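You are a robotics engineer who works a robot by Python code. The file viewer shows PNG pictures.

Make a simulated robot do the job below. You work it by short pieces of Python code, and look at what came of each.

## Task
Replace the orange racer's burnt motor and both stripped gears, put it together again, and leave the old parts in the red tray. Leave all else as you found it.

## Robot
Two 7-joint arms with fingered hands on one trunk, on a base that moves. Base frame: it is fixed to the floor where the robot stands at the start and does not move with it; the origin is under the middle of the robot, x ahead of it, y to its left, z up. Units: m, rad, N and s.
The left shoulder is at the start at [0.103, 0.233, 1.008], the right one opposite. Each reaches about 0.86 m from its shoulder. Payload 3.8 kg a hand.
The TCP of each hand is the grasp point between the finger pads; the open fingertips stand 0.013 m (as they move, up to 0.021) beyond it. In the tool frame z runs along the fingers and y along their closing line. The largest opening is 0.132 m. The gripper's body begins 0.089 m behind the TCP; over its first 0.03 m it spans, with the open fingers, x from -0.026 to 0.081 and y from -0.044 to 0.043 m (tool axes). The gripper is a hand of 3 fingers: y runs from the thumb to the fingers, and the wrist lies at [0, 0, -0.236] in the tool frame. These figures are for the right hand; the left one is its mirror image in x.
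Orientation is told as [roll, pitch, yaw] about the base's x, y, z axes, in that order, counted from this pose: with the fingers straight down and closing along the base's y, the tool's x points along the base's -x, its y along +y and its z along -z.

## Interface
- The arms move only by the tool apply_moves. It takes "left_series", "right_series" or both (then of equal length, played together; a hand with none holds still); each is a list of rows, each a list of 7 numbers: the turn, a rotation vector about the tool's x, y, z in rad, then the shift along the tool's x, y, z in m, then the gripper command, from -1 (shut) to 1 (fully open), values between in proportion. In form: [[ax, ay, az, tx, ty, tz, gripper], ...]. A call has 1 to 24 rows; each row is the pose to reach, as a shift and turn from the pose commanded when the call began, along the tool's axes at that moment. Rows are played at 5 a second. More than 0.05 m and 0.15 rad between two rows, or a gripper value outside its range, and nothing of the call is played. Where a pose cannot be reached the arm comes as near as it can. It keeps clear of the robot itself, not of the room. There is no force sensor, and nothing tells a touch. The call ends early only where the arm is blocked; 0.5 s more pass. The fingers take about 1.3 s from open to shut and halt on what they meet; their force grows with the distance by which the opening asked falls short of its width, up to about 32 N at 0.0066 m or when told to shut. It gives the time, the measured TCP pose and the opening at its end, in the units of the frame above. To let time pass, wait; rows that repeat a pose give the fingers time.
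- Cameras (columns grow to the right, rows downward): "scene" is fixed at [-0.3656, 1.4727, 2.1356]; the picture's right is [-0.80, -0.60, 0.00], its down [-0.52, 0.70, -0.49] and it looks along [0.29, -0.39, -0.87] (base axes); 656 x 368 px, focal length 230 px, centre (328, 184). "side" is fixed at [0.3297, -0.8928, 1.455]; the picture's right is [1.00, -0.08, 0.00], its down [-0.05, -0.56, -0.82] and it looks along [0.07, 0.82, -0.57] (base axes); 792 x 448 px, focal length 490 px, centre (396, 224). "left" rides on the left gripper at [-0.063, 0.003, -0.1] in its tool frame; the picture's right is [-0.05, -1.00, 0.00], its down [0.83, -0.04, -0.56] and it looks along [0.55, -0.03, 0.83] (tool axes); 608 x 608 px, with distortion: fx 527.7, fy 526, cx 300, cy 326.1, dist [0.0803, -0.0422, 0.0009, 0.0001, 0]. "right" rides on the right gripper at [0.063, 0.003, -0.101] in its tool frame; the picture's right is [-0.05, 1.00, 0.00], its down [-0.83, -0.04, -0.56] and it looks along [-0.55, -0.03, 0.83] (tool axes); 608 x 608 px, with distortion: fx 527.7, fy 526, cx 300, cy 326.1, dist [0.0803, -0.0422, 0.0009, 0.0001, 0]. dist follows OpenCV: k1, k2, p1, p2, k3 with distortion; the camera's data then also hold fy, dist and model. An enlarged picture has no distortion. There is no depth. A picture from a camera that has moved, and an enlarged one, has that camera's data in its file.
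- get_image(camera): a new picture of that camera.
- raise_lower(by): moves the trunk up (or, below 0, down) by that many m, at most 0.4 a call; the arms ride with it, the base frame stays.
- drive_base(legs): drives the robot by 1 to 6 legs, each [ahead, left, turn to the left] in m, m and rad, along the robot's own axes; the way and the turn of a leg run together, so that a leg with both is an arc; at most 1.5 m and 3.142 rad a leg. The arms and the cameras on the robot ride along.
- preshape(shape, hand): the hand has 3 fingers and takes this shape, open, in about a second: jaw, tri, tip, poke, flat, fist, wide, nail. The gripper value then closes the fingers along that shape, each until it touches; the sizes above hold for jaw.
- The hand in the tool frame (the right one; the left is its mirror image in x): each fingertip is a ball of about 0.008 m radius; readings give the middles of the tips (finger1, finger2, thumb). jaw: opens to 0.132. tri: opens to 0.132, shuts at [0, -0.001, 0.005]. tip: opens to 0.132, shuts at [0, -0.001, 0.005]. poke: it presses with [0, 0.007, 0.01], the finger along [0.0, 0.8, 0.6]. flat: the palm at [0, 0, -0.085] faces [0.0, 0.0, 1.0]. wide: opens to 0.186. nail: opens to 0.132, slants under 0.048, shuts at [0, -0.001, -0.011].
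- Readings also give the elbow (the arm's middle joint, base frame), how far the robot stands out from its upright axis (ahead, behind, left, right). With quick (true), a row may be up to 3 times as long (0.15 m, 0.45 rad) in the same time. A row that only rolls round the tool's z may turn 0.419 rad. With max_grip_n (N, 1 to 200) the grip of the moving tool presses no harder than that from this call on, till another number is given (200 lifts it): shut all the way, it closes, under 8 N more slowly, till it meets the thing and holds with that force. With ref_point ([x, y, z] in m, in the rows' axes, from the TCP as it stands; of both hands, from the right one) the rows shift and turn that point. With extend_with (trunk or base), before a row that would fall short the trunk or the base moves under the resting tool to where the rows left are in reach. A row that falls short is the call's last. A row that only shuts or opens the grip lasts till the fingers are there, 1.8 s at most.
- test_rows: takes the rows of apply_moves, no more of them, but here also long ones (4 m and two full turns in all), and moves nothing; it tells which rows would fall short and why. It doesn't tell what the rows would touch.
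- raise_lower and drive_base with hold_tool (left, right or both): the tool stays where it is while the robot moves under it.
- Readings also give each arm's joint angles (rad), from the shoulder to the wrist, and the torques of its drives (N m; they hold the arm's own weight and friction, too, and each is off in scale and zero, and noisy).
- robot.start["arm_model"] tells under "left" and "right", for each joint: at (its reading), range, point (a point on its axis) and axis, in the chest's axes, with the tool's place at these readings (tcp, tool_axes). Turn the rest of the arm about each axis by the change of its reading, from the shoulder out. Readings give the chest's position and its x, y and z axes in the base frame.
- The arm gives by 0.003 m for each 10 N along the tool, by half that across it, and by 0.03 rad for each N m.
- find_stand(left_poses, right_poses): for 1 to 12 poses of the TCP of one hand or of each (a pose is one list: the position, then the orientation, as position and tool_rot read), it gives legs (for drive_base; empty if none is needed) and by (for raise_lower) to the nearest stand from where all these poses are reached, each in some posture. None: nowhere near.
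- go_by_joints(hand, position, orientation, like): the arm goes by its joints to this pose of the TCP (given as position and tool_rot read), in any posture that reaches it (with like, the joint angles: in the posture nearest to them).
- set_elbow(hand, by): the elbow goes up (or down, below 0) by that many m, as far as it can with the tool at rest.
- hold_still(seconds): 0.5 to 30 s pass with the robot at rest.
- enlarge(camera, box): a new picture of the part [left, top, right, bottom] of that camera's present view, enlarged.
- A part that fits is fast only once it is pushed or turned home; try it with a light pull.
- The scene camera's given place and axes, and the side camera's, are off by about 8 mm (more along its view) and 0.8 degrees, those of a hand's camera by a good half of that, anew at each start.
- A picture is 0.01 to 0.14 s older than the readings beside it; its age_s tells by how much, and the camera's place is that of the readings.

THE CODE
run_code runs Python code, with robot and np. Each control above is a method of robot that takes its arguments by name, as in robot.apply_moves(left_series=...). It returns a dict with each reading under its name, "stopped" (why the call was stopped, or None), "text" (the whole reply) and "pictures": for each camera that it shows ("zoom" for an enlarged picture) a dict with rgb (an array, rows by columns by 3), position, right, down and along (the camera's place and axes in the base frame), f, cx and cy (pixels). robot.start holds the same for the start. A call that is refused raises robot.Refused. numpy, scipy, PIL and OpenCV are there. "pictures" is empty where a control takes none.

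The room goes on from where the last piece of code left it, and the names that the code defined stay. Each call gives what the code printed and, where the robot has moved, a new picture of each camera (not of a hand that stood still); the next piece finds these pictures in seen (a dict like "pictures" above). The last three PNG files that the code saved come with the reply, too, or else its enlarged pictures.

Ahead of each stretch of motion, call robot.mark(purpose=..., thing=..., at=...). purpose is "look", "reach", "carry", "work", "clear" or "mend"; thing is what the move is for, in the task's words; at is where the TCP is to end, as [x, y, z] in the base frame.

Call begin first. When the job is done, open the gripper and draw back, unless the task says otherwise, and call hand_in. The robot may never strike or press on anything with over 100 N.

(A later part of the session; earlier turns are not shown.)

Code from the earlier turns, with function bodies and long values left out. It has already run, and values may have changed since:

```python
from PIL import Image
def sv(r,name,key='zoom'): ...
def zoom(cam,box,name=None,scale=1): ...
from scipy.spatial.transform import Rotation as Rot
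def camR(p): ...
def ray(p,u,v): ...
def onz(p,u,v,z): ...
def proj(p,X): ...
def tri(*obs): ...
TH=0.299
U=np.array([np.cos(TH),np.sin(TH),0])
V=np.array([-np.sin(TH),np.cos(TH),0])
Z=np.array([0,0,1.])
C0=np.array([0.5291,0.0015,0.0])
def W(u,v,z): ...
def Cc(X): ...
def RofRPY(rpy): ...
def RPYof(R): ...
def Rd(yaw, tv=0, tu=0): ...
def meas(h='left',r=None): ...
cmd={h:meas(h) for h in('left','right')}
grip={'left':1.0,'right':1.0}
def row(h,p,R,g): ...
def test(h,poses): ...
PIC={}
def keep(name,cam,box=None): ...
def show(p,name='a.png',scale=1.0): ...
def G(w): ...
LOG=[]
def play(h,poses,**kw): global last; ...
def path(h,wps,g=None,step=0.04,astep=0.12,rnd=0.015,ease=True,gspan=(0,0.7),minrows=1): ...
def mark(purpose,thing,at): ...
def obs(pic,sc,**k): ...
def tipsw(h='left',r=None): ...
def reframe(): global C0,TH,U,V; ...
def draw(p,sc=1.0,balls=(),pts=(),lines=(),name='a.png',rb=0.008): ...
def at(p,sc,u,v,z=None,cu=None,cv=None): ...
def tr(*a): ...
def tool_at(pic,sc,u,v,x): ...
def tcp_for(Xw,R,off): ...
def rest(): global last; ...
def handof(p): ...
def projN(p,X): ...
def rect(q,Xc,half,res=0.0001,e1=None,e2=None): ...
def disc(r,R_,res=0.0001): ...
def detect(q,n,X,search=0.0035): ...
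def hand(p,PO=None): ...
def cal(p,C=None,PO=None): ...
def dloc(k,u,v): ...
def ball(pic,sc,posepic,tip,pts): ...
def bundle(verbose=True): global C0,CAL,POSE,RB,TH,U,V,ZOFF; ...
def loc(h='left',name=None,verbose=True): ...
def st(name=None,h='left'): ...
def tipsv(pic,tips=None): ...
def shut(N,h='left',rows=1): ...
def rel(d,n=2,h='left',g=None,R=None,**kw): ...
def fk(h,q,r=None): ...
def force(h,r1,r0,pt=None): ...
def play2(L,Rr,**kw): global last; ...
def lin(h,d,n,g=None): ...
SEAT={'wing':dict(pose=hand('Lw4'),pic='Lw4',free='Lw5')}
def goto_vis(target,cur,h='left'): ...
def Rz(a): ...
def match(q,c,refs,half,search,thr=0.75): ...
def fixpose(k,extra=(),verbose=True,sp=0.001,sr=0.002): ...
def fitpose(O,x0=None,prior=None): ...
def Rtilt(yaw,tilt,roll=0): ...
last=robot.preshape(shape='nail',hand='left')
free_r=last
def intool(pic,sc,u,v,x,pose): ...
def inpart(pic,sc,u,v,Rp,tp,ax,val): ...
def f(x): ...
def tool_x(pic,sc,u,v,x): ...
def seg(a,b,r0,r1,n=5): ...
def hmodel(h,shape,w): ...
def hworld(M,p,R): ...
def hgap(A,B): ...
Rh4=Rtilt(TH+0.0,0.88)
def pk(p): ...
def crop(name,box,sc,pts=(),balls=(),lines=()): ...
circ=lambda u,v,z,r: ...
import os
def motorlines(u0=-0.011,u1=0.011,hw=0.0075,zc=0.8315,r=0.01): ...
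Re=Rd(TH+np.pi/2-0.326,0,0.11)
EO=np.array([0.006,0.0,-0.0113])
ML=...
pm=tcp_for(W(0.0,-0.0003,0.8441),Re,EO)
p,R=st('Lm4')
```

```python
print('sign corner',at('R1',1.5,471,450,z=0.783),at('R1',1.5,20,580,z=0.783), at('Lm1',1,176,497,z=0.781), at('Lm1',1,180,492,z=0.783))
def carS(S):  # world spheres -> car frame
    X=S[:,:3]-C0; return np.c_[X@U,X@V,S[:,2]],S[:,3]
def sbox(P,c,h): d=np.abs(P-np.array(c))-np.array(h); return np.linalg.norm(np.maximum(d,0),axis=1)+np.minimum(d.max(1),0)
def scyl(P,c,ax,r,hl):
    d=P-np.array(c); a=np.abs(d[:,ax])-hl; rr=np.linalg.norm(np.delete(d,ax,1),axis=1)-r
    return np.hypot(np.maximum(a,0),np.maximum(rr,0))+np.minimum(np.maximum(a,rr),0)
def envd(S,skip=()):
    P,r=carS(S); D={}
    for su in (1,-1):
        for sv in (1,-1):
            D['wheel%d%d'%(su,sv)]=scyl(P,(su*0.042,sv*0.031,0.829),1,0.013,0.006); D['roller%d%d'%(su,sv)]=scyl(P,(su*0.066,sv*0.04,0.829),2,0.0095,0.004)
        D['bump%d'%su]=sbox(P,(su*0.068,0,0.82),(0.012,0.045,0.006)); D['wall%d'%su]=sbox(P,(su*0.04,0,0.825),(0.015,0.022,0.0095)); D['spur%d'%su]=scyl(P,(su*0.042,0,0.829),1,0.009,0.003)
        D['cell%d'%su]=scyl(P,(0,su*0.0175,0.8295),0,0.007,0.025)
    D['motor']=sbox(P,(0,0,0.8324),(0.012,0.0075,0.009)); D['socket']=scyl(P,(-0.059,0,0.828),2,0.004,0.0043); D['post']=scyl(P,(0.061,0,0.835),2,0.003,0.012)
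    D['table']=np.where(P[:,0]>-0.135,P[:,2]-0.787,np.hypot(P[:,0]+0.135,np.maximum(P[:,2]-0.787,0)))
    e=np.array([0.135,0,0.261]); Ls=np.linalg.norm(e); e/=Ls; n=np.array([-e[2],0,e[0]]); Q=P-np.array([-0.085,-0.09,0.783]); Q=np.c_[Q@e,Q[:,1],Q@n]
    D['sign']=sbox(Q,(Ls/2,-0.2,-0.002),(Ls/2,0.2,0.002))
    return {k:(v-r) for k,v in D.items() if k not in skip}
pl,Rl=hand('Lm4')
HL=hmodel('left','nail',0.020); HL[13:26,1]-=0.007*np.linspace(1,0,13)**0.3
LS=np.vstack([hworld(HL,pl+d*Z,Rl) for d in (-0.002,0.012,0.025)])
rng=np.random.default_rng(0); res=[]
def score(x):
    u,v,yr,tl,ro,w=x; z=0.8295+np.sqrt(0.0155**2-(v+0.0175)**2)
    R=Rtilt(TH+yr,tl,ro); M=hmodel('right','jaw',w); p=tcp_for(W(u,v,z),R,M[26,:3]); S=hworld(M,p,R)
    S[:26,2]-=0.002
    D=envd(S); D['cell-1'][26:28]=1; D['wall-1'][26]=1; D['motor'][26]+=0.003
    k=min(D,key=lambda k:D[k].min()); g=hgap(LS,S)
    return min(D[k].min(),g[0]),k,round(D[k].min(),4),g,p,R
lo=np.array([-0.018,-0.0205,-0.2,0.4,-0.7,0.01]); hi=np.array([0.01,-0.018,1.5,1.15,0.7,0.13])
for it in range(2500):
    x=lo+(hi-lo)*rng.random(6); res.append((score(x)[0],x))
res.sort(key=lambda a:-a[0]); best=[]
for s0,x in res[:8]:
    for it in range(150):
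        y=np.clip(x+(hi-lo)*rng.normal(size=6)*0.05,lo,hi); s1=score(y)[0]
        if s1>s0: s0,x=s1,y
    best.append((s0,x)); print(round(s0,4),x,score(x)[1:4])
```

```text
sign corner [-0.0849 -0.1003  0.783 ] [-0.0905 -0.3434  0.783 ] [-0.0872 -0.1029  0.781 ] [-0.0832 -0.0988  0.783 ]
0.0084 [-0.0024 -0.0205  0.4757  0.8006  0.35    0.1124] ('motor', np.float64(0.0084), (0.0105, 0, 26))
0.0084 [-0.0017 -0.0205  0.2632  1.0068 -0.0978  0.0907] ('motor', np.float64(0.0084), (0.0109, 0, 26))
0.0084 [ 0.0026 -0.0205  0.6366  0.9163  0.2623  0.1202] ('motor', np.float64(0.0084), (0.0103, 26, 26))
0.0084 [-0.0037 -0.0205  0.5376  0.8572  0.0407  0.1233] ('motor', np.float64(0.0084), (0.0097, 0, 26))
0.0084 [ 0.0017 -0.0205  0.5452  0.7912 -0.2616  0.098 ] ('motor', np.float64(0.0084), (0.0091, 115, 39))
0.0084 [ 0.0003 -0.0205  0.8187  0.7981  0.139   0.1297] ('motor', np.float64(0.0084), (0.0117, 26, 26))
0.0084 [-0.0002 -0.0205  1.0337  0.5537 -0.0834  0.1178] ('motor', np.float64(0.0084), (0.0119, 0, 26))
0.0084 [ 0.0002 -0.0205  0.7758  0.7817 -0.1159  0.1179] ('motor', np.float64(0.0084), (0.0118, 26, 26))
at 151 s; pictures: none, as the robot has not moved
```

```python
def Tb(w): return np.array([0,-(w/2+0.0094),0.0042])
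def rpath(wps,n):
    """wps: (thumb car xyz, R, w) ; returns rows along a rounded polyline"""
    P=np.array([np.r_[W(*x[0]),x[2]] for x in wps]); from scipy.spatial.transform import Slerp
    d=np.r_[0,np.cumsum(np.linalg.norm(np.diff(P[:,:3],axis=0),axis=1))]; s=np.linspace(0,d[-1],400)
    D=np.array([np.interp(s,d,P[:,k]) for k in range(4)]).T; S=D.copy()
    for k in range(400):
        ww=min(14,k,399-k); S[k]=D[k-ww:k+ww+1].mean(0)
    sl=Slerp(d,Rot.from_matrix([x[1] for x in wps])); out=[]
    for k in range(1,n+1):
        t=k/n; a=0.15; vm=1/(1-a); e=vm*t*t/(2*a) if t<a else (1-vm*(1-t)**2/(2*a) if t>1-a else vm*(t-a/2))
        i=int(round(e*399)); R=sl(min(s[i],d[-1])).as_matrix(); out.append((S[i,:3]-R@Tb(S[i,3]),R,G(S[i,3])))
    return out
LS0=hworld(HL,pl,Rl)
Rh5=Rtilt(TH+0.30,0.90); w5=0.10
t0=Cc(cmd['right'][0]+cmd['right'][1]@Tb(0.056)); print(t0)
wps=[(t0,Rh4,0.056),((-0.069,0.001,0.852),Rh4,0.058),((-0.074,-0.037,0.857),Rtilt(TH+0.08,0.88),0.098),((-0.028,-0.037,0.857),Rtilt(TH+0.24,0.90),w5),((-0.005,-0.022,0.852),Rh5,w5),((-0.004,-0.0195,0.8465),Rh5,w5)]
RR=rpath(wps,14)
for x in rpath(wps,28):
    w=(x[2]+1)*0.066; S=hworld(hmodel('right','jaw',w+0.003),x[0],x[1]); D=envd(S); k=min(D,key=lambda k:D[k].min())
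    print(Cc(x[0]+x[1]@Tb(w)),round(w,3),hgap(LS0,S),k,D[k].min().round(4),D[k].argmin())
print(hgap(LS,S)); print(test('right',[x[:2] for x in RR]+[(RR[-1][0]-0.014*Z,Rh5)]))
```

```text
[-0.0657  0.002   0.8307]
[-0.0658  0.002   0.8314] 0.056 (0.0166, 3, 26) socket -0.0052 26
[-0.0661  0.0019  0.8335] 0.056 (0.0156, 3, 26) socket -0.0047 26
[-0.0667  0.0017  0.837 ] 0.057 (0.0142, 3, 26) socket -0.0022 26
[-0.0674  0.0015  0.8418] 0.057 (0.0127, 3, 26) socket 0.0023 26
[-0.0683  0.0012  0.8477] 0.058 (0.0104, 5, 26) socket 0.0081 26
[-0.0692 -0.0009  0.8516] 0.06 (0.0098, 5, 26) socket 0.012 26
[-0.0699 -0.0062  0.8529] 0.066 (0.0118, 5, 26) socket 0.0141 26
[-0.0707 -0.012   0.8537] 0.072 (0.0152, 5, 26) wall-1 0.0165 26
[-0.0715 -0.0179  0.8545] 0.078 (0.0191, 5, 26) roller-1-1 0.017 26
[-0.0722 -0.0234  0.8552] 0.084 (0.0231, 6, 26) roller-1-1 0.0154 26
[-0.073  -0.0293  0.856 ] 0.09 (0.0277, 6, 26) roller-1-1 0.015 26
[-0.0732 -0.0347  0.8567] 0.096 (0.0319, 6, 26) roller-1-1 0.0155 26
[-0.0698 -0.037   0.857 ] 0.098 (0.0323, 6, 26) roller-1-1 0.0158 26
[-0.0639 -0.037   0.857 ] 0.098 (0.0297, 5, 26) wheel-1-1 0.0142 26
[-0.0583 -0.037   0.857 ] 0.099 (0.0277, 5, 26) wheel-1-1 0.0111 26
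[-0.0523 -0.037   0.857 ] 0.099 (0.0263, 5, 26) wheel-1-1 0.0086 26
[-0.0463 -0.037   0.857 ] 0.099 (0.0256, 5, 26) wheel-1-1 0.0071 26
[-0.0404 -0.037   0.857 ] 0.099 (0.0247, 2, 26) wheel-1-1 0.0069 26
[-0.0347 -0.037   0.857 ] 0.1 (0.024, 2, 26) wheel-1-1 0.0078 26
[-0.0289 -0.0365  0.8568] 0.1 (0.0227, 1, 26) wheel-1-1 0.0097 26
[-0.0237 -0.0342  0.8561] 0.1 (0.0196, 0, 26) wheel-1-1 0.0117 26
[-0.0188 -0.031   0.855 ] 0.1 (0.0159, 0, 26) cell-1 0.0137 26
[-0.0141 -0.028   0.854 ] 0.1 (0.0132, 0, 26) cell-1 0.0115 26
[-0.0092 -0.0248  0.8529] 0.1 (0.0113, 0, 26) cell-1 0.0093 26
[-0.0059 -0.0223  0.8512] 0.1 (0.0102, 0, 26) cell-1 0.007 26
[-0.0045 -0.0206  0.849 ] 0.1 (0.0095, 0, 26) cell-1 0.0046 26
[-0.0041 -0.0198  0.8471] 0.1 (0.009, 0, 26) cell-1 0.0026 26
[-0.004  -0.0195  0.8465] 0.1 (0.0089, 0, 26) cell-1 0.0019 26
(0.0089, 0, 26)
right hand would fall short: row 6, 7 (row 6: joint 4, 6 at its end (1 is at the shoulder); short by 0.008 m and 0.017 rad; another posture of the arm reaches the last pose; with extend_with the robot looks for a place from which the rows are in reach)
right fingertips at the last pose, as now bent (base frame): [[0.47, 0.054, 0.823], [0.482, 0.063, 0.842], [0.516, -0.002, 0.833]]
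at 151 s; pictures: scene, side
```

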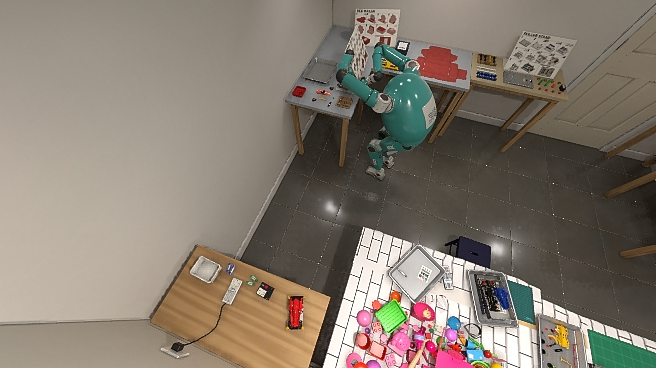

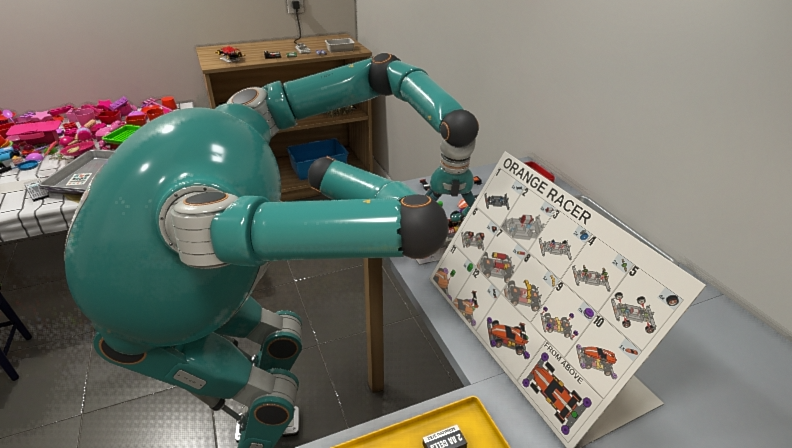

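```python
wps=[(t0,Rh4,0.056),((-0.068,0.001,0.852),Rtilt(TH,0.85),0.058),((-0.060,-0.030,0.857),Rtilt(TH+0.02,0.80),0.096),((-0.028,-0.034,0.857),Rtilt(TH+0.18,0.86),w5),((-0.005,-0.022,0.852),Rh5,w5),((-0.004,-0.0195,0.8465),Rh5,w5)]
RR=rpath(wps,13); out=[]
for x in rpath(wps,28)[4:]:
    w=(x[2]+1)*0.066; S=hworld(hmodel('right','jaw',w+0.003),x[0],x[1]); D=envd(S); k=min(D,key=lambda k:D[k].min())
    out.append((hgap(LS0,S)[0],D[k].min().round(4)))
print(np.array(out).T)
tt=test('right',[x[:2] for x in RR]+[(RR[-1][0]-0.014*Z,Rh5)]); print(tt)
if tt.startswith('every') and min(o[0] for o in out)>0.006:
    mark('mend','hold the chassis down beside the motor',RR[-1][0]-0.002*Z)
    play('right',RR,max_grip_n=200)
    keep('Rm5','right'); keep('Lm5','left'); keep('Lm5a','left',[170,260,430,520])
    pr,Rr_=meas('right'); print([Cc(pr+Rr_@np.array(t)) for t in last['right_fingertips']],last['right_fingertips'],last['left_grip_width'])
    free_r5=last
    show(PIC['Lm5a'],'a.png',1.5); show(PIC['Rm5'],'b.png',1.5)
```

```text
[[0.011  0.009  0.0082 0.0088 0.0103 0.0125 0.0153 0.0186 0.0209 0.0207 0.0203 0.0204 0.0203 0.0203 0.0199 0.0183 0.0154 0.013  0.0115 0.0106 0.01
  0.0094 0.009  0.0089]
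 [0.0054 0.0098 0.0123 0.0135 0.0135 0.0137 0.0125 0.012  0.0113 0.0093 0.0078 0.0069 0.0069 0.0078 0.0093 0.011  0.0128 0.012  0.0103 0.0087 0.0065
  0.0042 0.0025 0.0019]]
every row is in reach
right fingertips at the last pose, as now bent (base frame): [[0.47, 0.054, 0.823], [0.482, 0.063, 0.842], [0.516, -0.002, 0.833]]
[array([-0.0424,  0.0907,  0.8377]), array([-0.0279,  0.0959,  0.8555]), array([-0.0031, -0.0181,  0.8486])] [[0.0117, 0.0568, 0.0056], [-0.0119, 0.0575, 0.0065], [-0.0002, -0.0588, 0.0039]] 0.0152
at 154 s; pictures: scene, right, side, a.png, b.png
```

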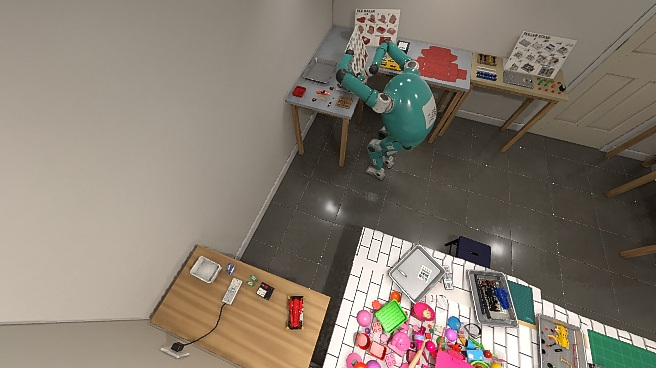

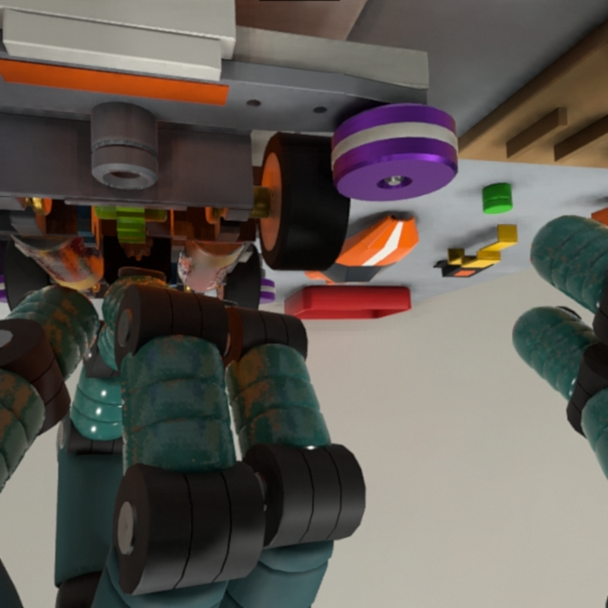

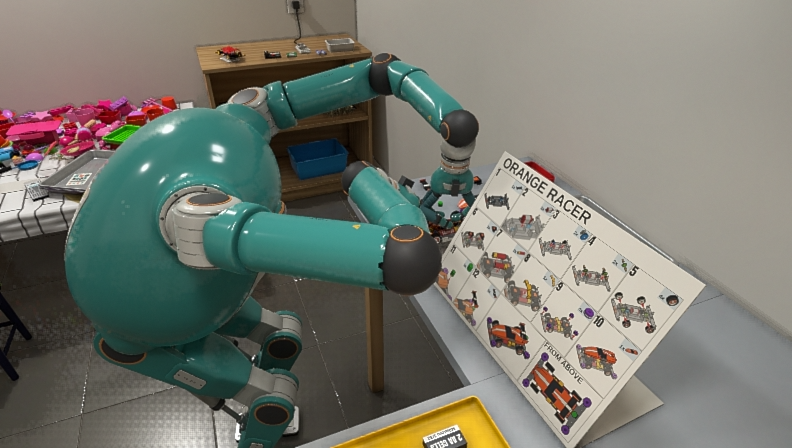

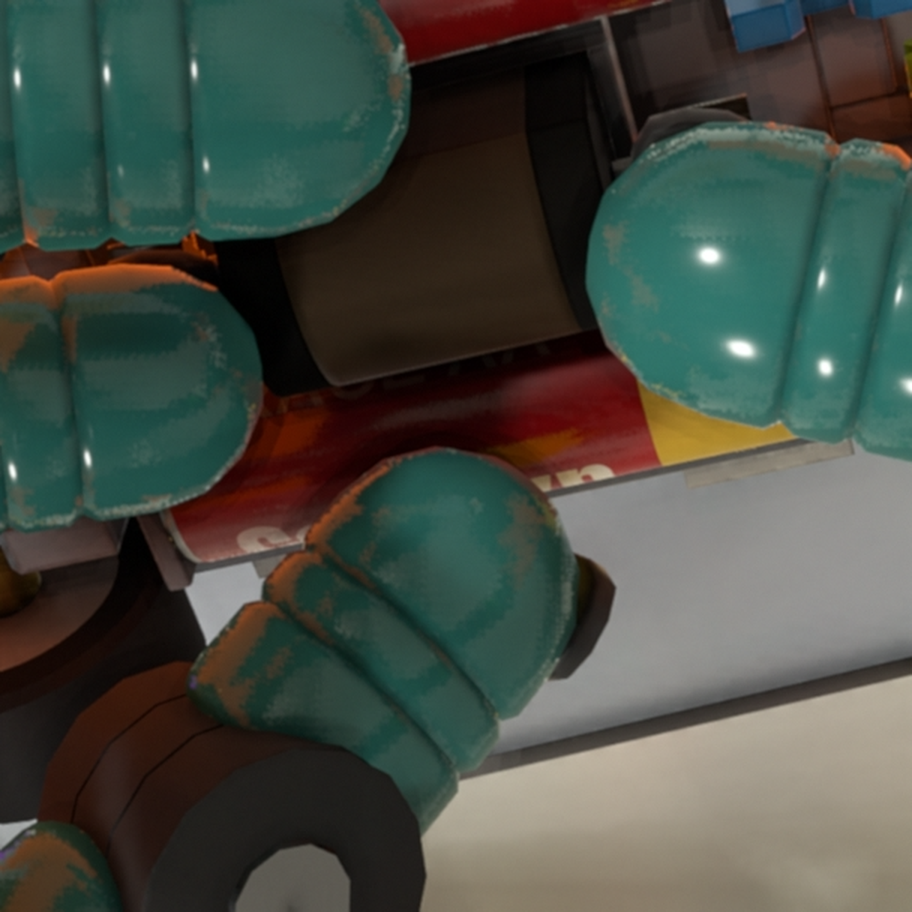

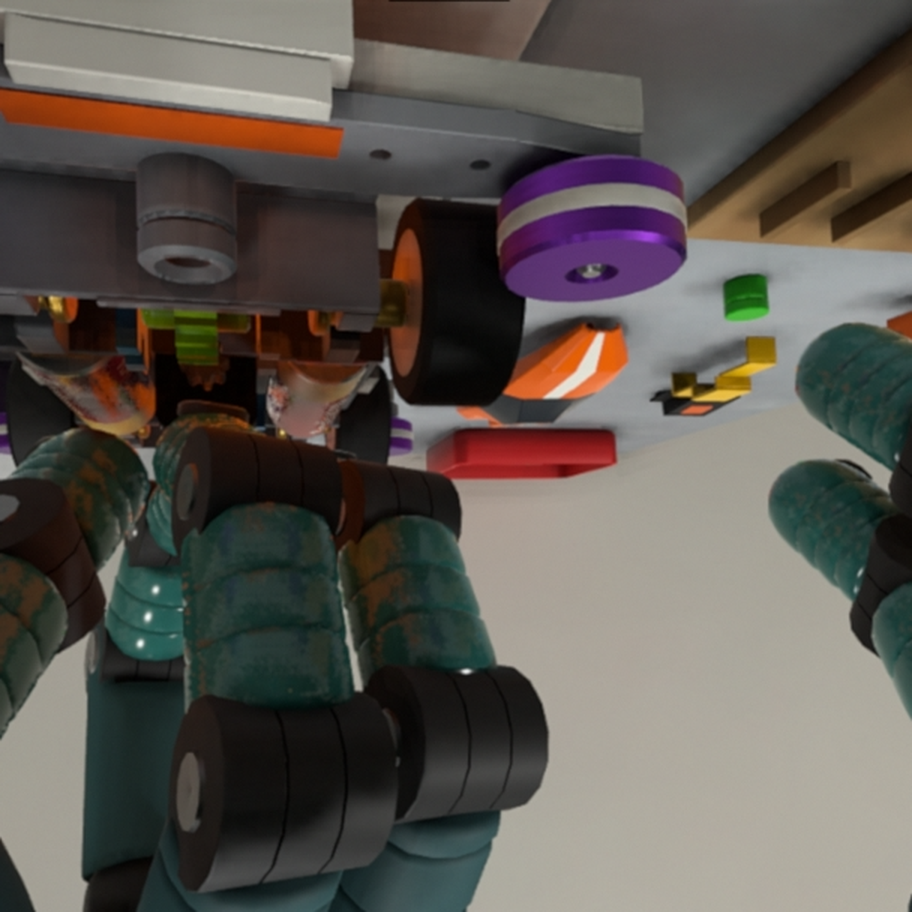

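```python
h5=cmd['right'][0].copy()
mark('mend','hold the chassis down beside the motor',h5-0.004*Z)
rel([0,0,-0.0135],3,'right')
pr,Rr_=meas('right'); print([Cc(pr+Rr_@np.array(t)) for t in last['right_fingertips']],force('right',last,free_r5))
freeL=[l for l in LOG if abs(l['t']-145.6)<0.2][-1]
mark('work','burnt motor',pm+0.012*Z)
play('left',[(pm+d*Z,Re,G(0.012)) for d in (0.002,0.004,0.006,0.008,0.010)],max_grip_n=22)
p,R=st('Lm6'); print('mid',Cc(p+R@EO),force('left',last,freeL)); keep('Lm6a','left',[190,200,410,420]); keep('Rm6','right',[0,150,300,450])
show(PIC['Lm6a'],'a.png',1.5); show(PIC['Rm6'],'b.png',1.5)
```

```text
[array([-0.0452,  0.0921,  0.8302]), array([-0.031 ,  0.0975,  0.8484]), array([-0.0062, -0.0183,  0.8422])] [  0.8   1.5 -12.8]
 marks ['rP', 'fM', 'hrP1', 'hrM1', 'hrM2', 'hfP2'] res [0.7 0.9 1.5] corr [ 0.0003 -0.0009 -0.0004 -0.0003  0.0012 -0.0009]
t 156.5 vis [0.0014 0.0069 0.8439] read [0.0022 0.0067 0.844 ] cmd [0.0019 0.0066 0.8435] rpy [ 0.0331 -0.1051  1.5429] w 0.014
 tips tool [[-0.0115, 0.0114, -0.0133], [0.0121, 0.019, -0.0093], [0.0009, -0.0167, -0.0119]] car [[-0.0058, 0.0199, 0.8587], [-0.0205, 0.0006, 0.8525], [0.0169, -0.0006, 0.8551]]
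 tau [16.0, 4.8, 5.6, -1.19, 0.17, 0.19, -0.05] q [2.358, 0.672, -1.543, 1.438, -1.281, 1.583, 1.218]
mid [-0.0006  0.      0.8545] [-0.8  0.5 -0.8]
at 156 s; pictures: scene, right, left, side, a.png, b.png
```

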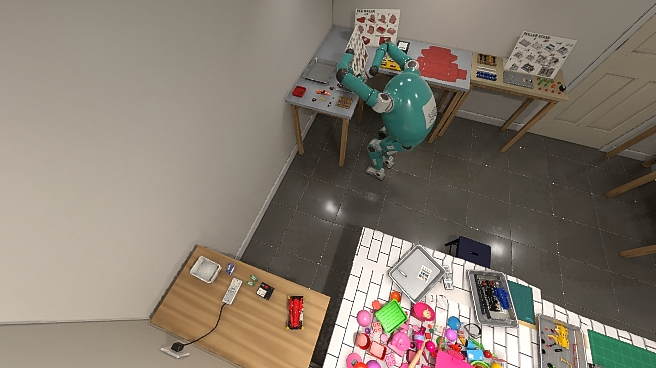

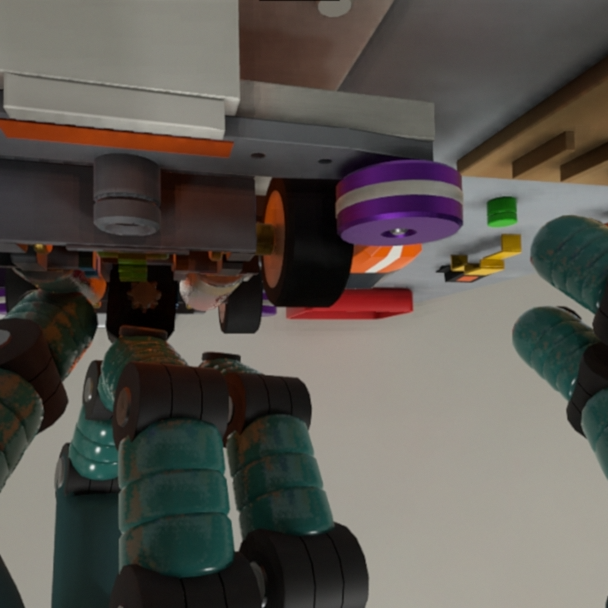

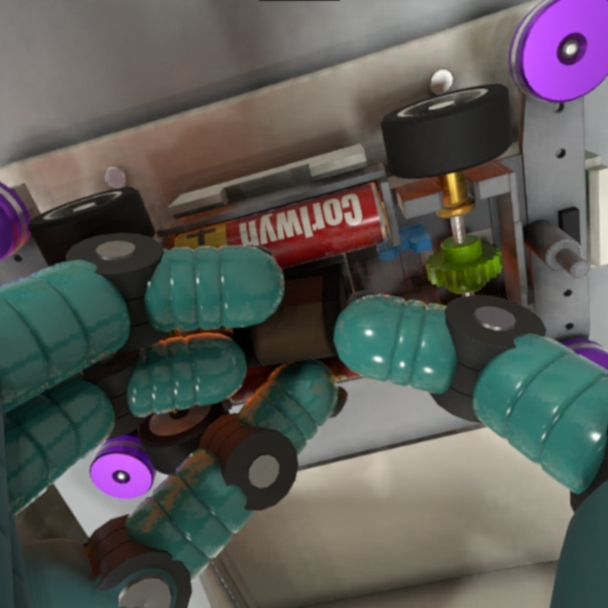

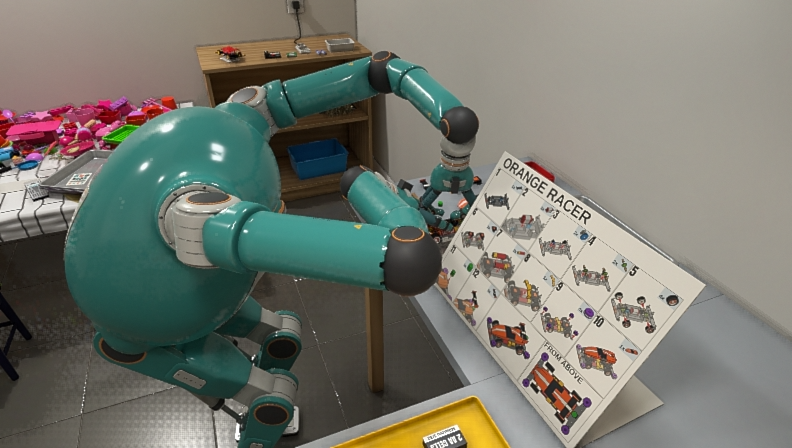

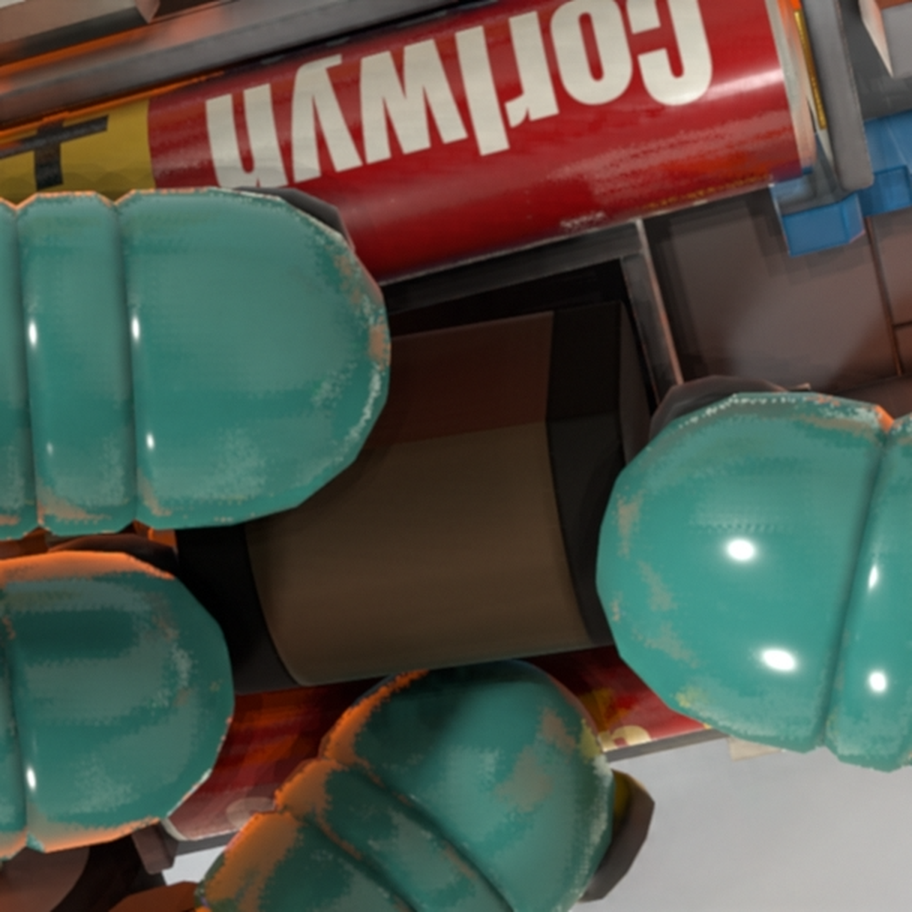

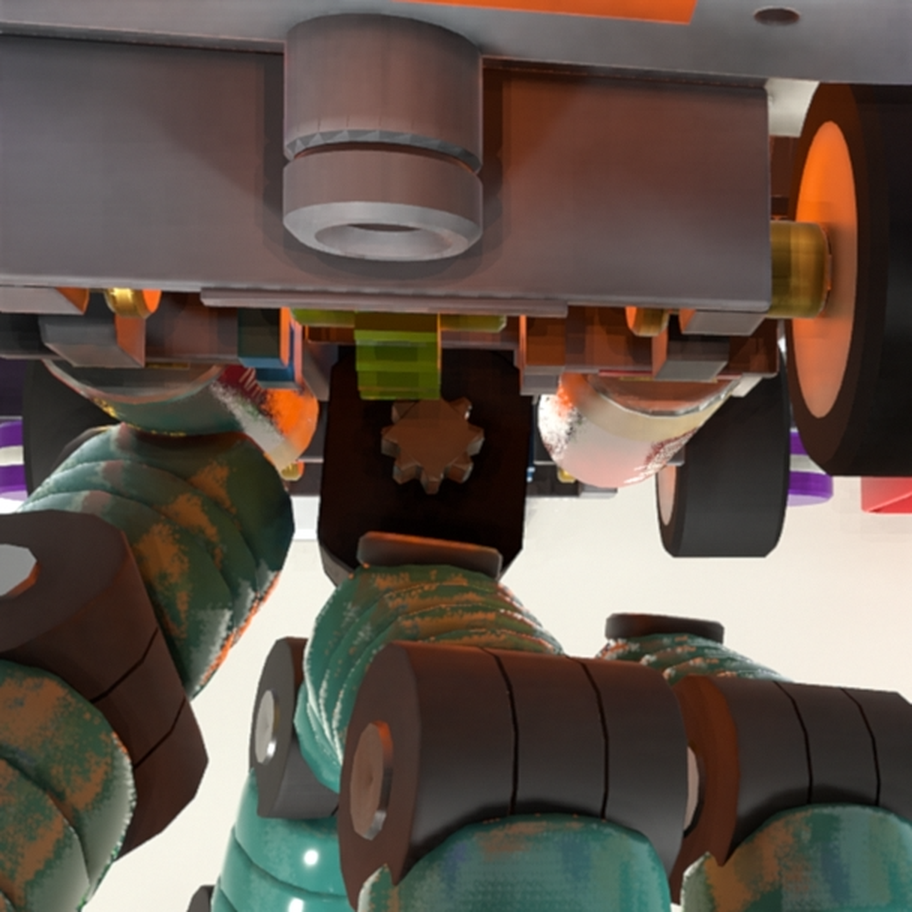

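```python
Rt3=Rd(TH-0.30,-0.52,0)
pT=tcp_for(W(0.378,0.187,0.834),Rt3,EO)
p0=cmd['left'][0]
wp=[(p0+0.030*Z,Re),(W(0.07,0.04,0.888),Rd(TH+0.95,-0.05,0.07)),(W(0.21,0.115,0.885),Rd(TH+0.35,-0.28,0.03)),(pT+0.035*Z-0.035*U,Rd(TH-0.22,-0.50)),(pT,Rt3)]
LL=path('left',wp,rnd=0.012,step=0.036,astep=0.135)
B=hworld(hmodel('right','jaw',0.102),*meas('right'))
print(len(LL),min(hgap(hworld(HL,*x[:2]),B) for x in LL),[Cc(x[0]) for x in LL[:5]])
tt=test('left',[x[:2] for x in LL[1::2]]+[LL[-1][:2],(pT-0.026*Z,Rt3)]); print(tt[:250])
```

```text
18 (0.0109, 0, 27) [array([0.0019, 0.0066, 0.8479]), array([0.0019, 0.0066, 0.8611]), array([0.0102, 0.0107, 0.8751]), array([0.0363, 0.0235, 0.8808]), array([0.066 , 0.0381, 0.8869])]
left hand would fall short: row 9, 10, 11 (row 9: the arm is stretched; short by 0.015 m and 0.017 rad; the last pose is in reach with the trunk moved by -0.05 m; with extend_with the robot looks for a place from which the rows are in reach)
left fin
at 156 s; pictures: scene, side
```

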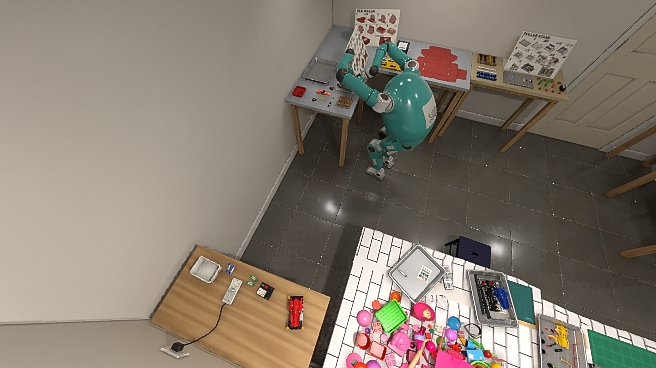

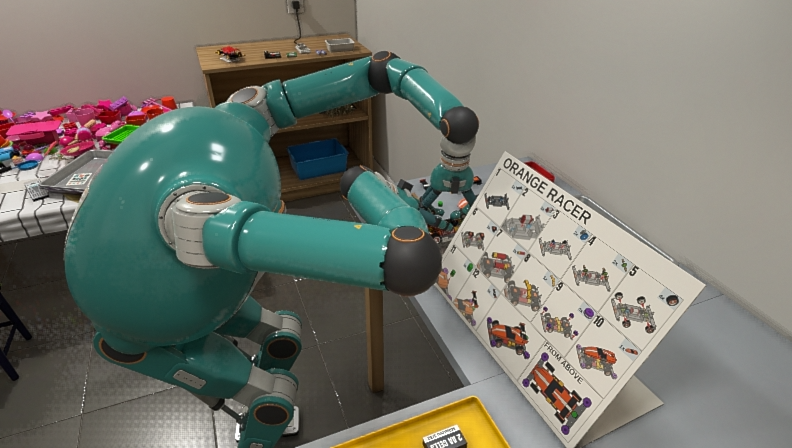

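```python
for tv in (-0.62,-0.68):
    Rt3=Rd(TH-0.30,tv,0)
    pT=tcp_for(W(0.377,0.187,0.834),Rt3,EO)
    wp=[(p0+0.032*Z,Re),(W(0.07,0.04,0.888),Rd(TH+0.95,-0.07,0.07)),(W(0.21,0.115,0.885),Rd(TH+0.35,-0.33,0.03)),(pT+0.035*Z-0.035*U,Rd(TH-0.22,tv+0.02)),(pT,Rt3)]
    LL=path('left',wp,rnd=0.012,step=0.036,astep=0.135)
    tt=test('left',[x[:2] for x in LL[1::2]]+[LL[-1][:2],(pT-0.026*Z,Rt3)]); print(tv,tt[:100])
    if tt.startswith('every'): break
if tt.startswith('every'):
    mark('carry','burnt motor to the red tray',pT-0.025*Z)
    play('left',LL)
    keep('Lt6','left'); show(PIC['Lt6'],'a.png',1.5)
    print(last['left_grip_width'],Cc(meas('left')[0]),Cc(cmd['left'][0]),last['left_joint angles'])
    keep('Rm7','right',[0,150,300,450]); show(PIC['Rm7'],'b.png',1.5)
```

```text
-0.62 every row is in reach
left fingertips at the last pose, as now bent (base frame): [[0.846, 0.298, 0.
0.0141 [0.3878 0.1851 0.8291] [0.3882 0.1852 0.8281] [2.115, 0.768, -1.538, 0.588, -1.733, 1.018, -1.182]
at 161 s; pictures: scene, left, side, a.png, b.png
```

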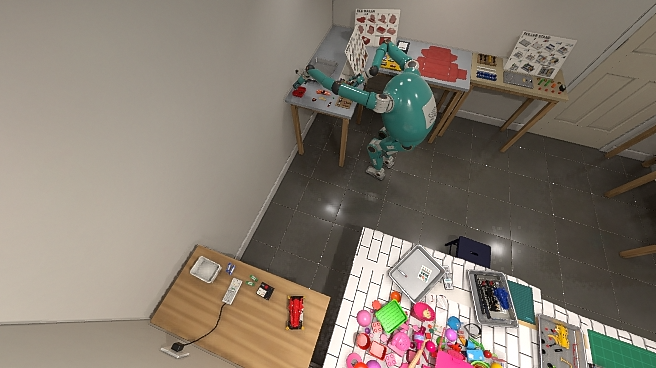

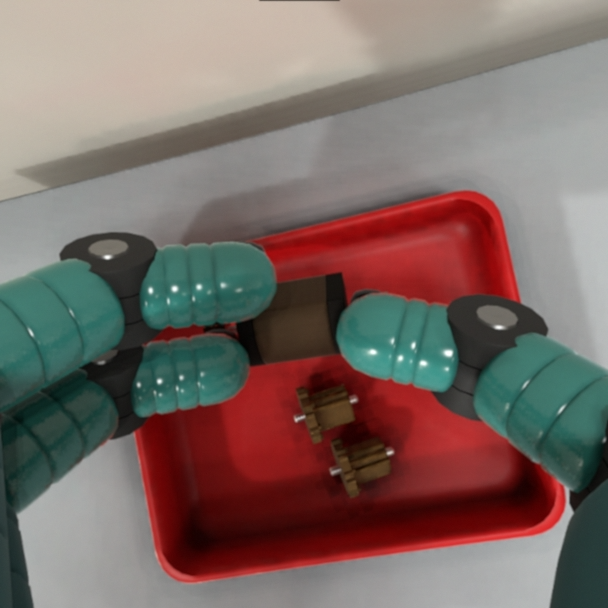

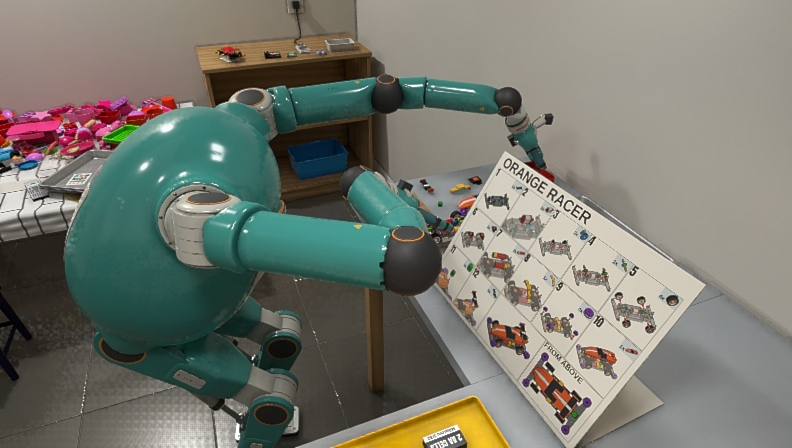

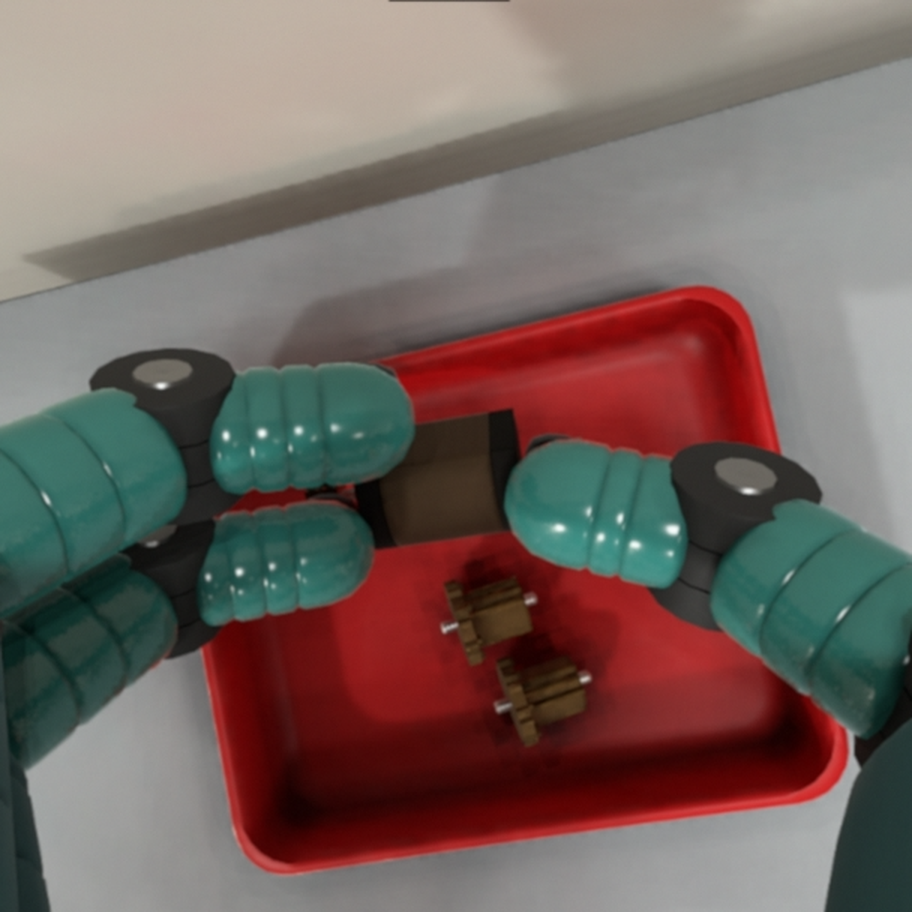

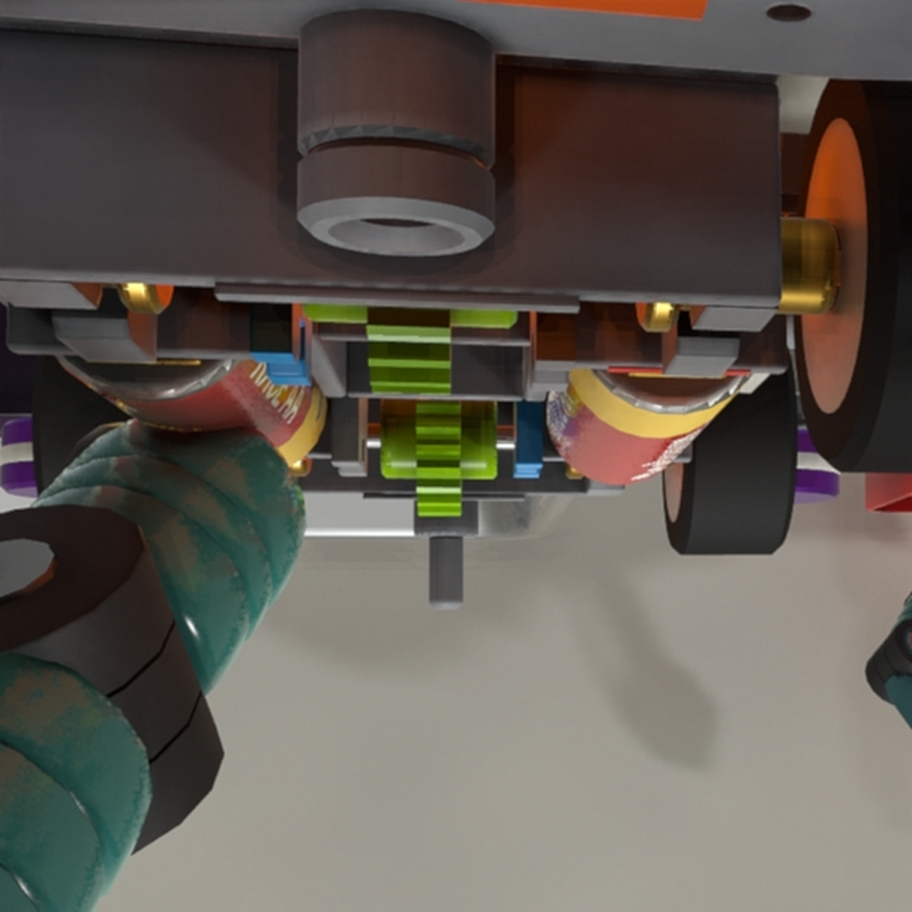

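```python
pT2=cmd['left'][0]-0.0265*Z
mark('carry','burnt motor to the red tray',pT2)
play('left',path('left',[(pT2,None)],step=0.012))
print(last['left_grip_width'],Cc(meas('left')[0]))
mark('clear','burnt motor',pT2)
play('left',[(pT2,Rt3,G(0.026))]*2)
keep('Lt7','left'); print(last['left_grip_width'])
def sheet(names,name='a.png',nc=2,**kw):
    ims=[]
    for k in names:
        draw(k,608/PIC[k]['rgb'].shape[1],name='_t.png',**kw); im=np.array(Image.open('_t.png')); pad=np.zeros((608,608,3),np.uint8); pad[:min(608,im.shape[0]),:im.shape[1]]=im[:608]; ims.append(pad)
    while len(ims)%nc: ims.append(np.zeros_like(ims[0]))
    Image.fromarray(np.vstack([np.hstack(ims[i:i+nc]) for i in range(0,len(ims),nc)])).save(name); os.remove('_t.png')
sheet(['L0_motor','L0_gears','prk','Lw6r'],'a.png'); sheet(['Lw7r','Lk5r','Lk6','Rw5b'],'b.png')
for k in ['L0_motor','L0_gears','prk','Lw6r','Lw7r','Lk5r','Lk6','Rw5b']: print(k,Cc(PIC[k]['position']),PIC[k]['rgb'].shape)
```

```text
0.0143 [0.387  0.1852 0.8028]
0.0257
L0_motor [0.0451 0.1471 1.0867] (608, 608, 3)
L0_gears [0.0451 0.1471 1.0867] (608, 608, 3)
prk [0.0451 0.1471 1.0867] (608, 608, 3)
Lw6r [0.1329 0.2487 0.899 ] (608, 608, 3)
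Lw7r [0.1336 0.2486 0.9277] (608, 608, 3)
Lk5r [0.1323 0.1291 0.8951] (608, 608, 3)
Lk6 [0.1309 0.1304 0.9259] (608, 608, 3)
Rw5b [-0.1391  0.0409  0.8983] (608, 608, 3)
at 164 s; pictures: scene, left, side, a.png, b.png
```

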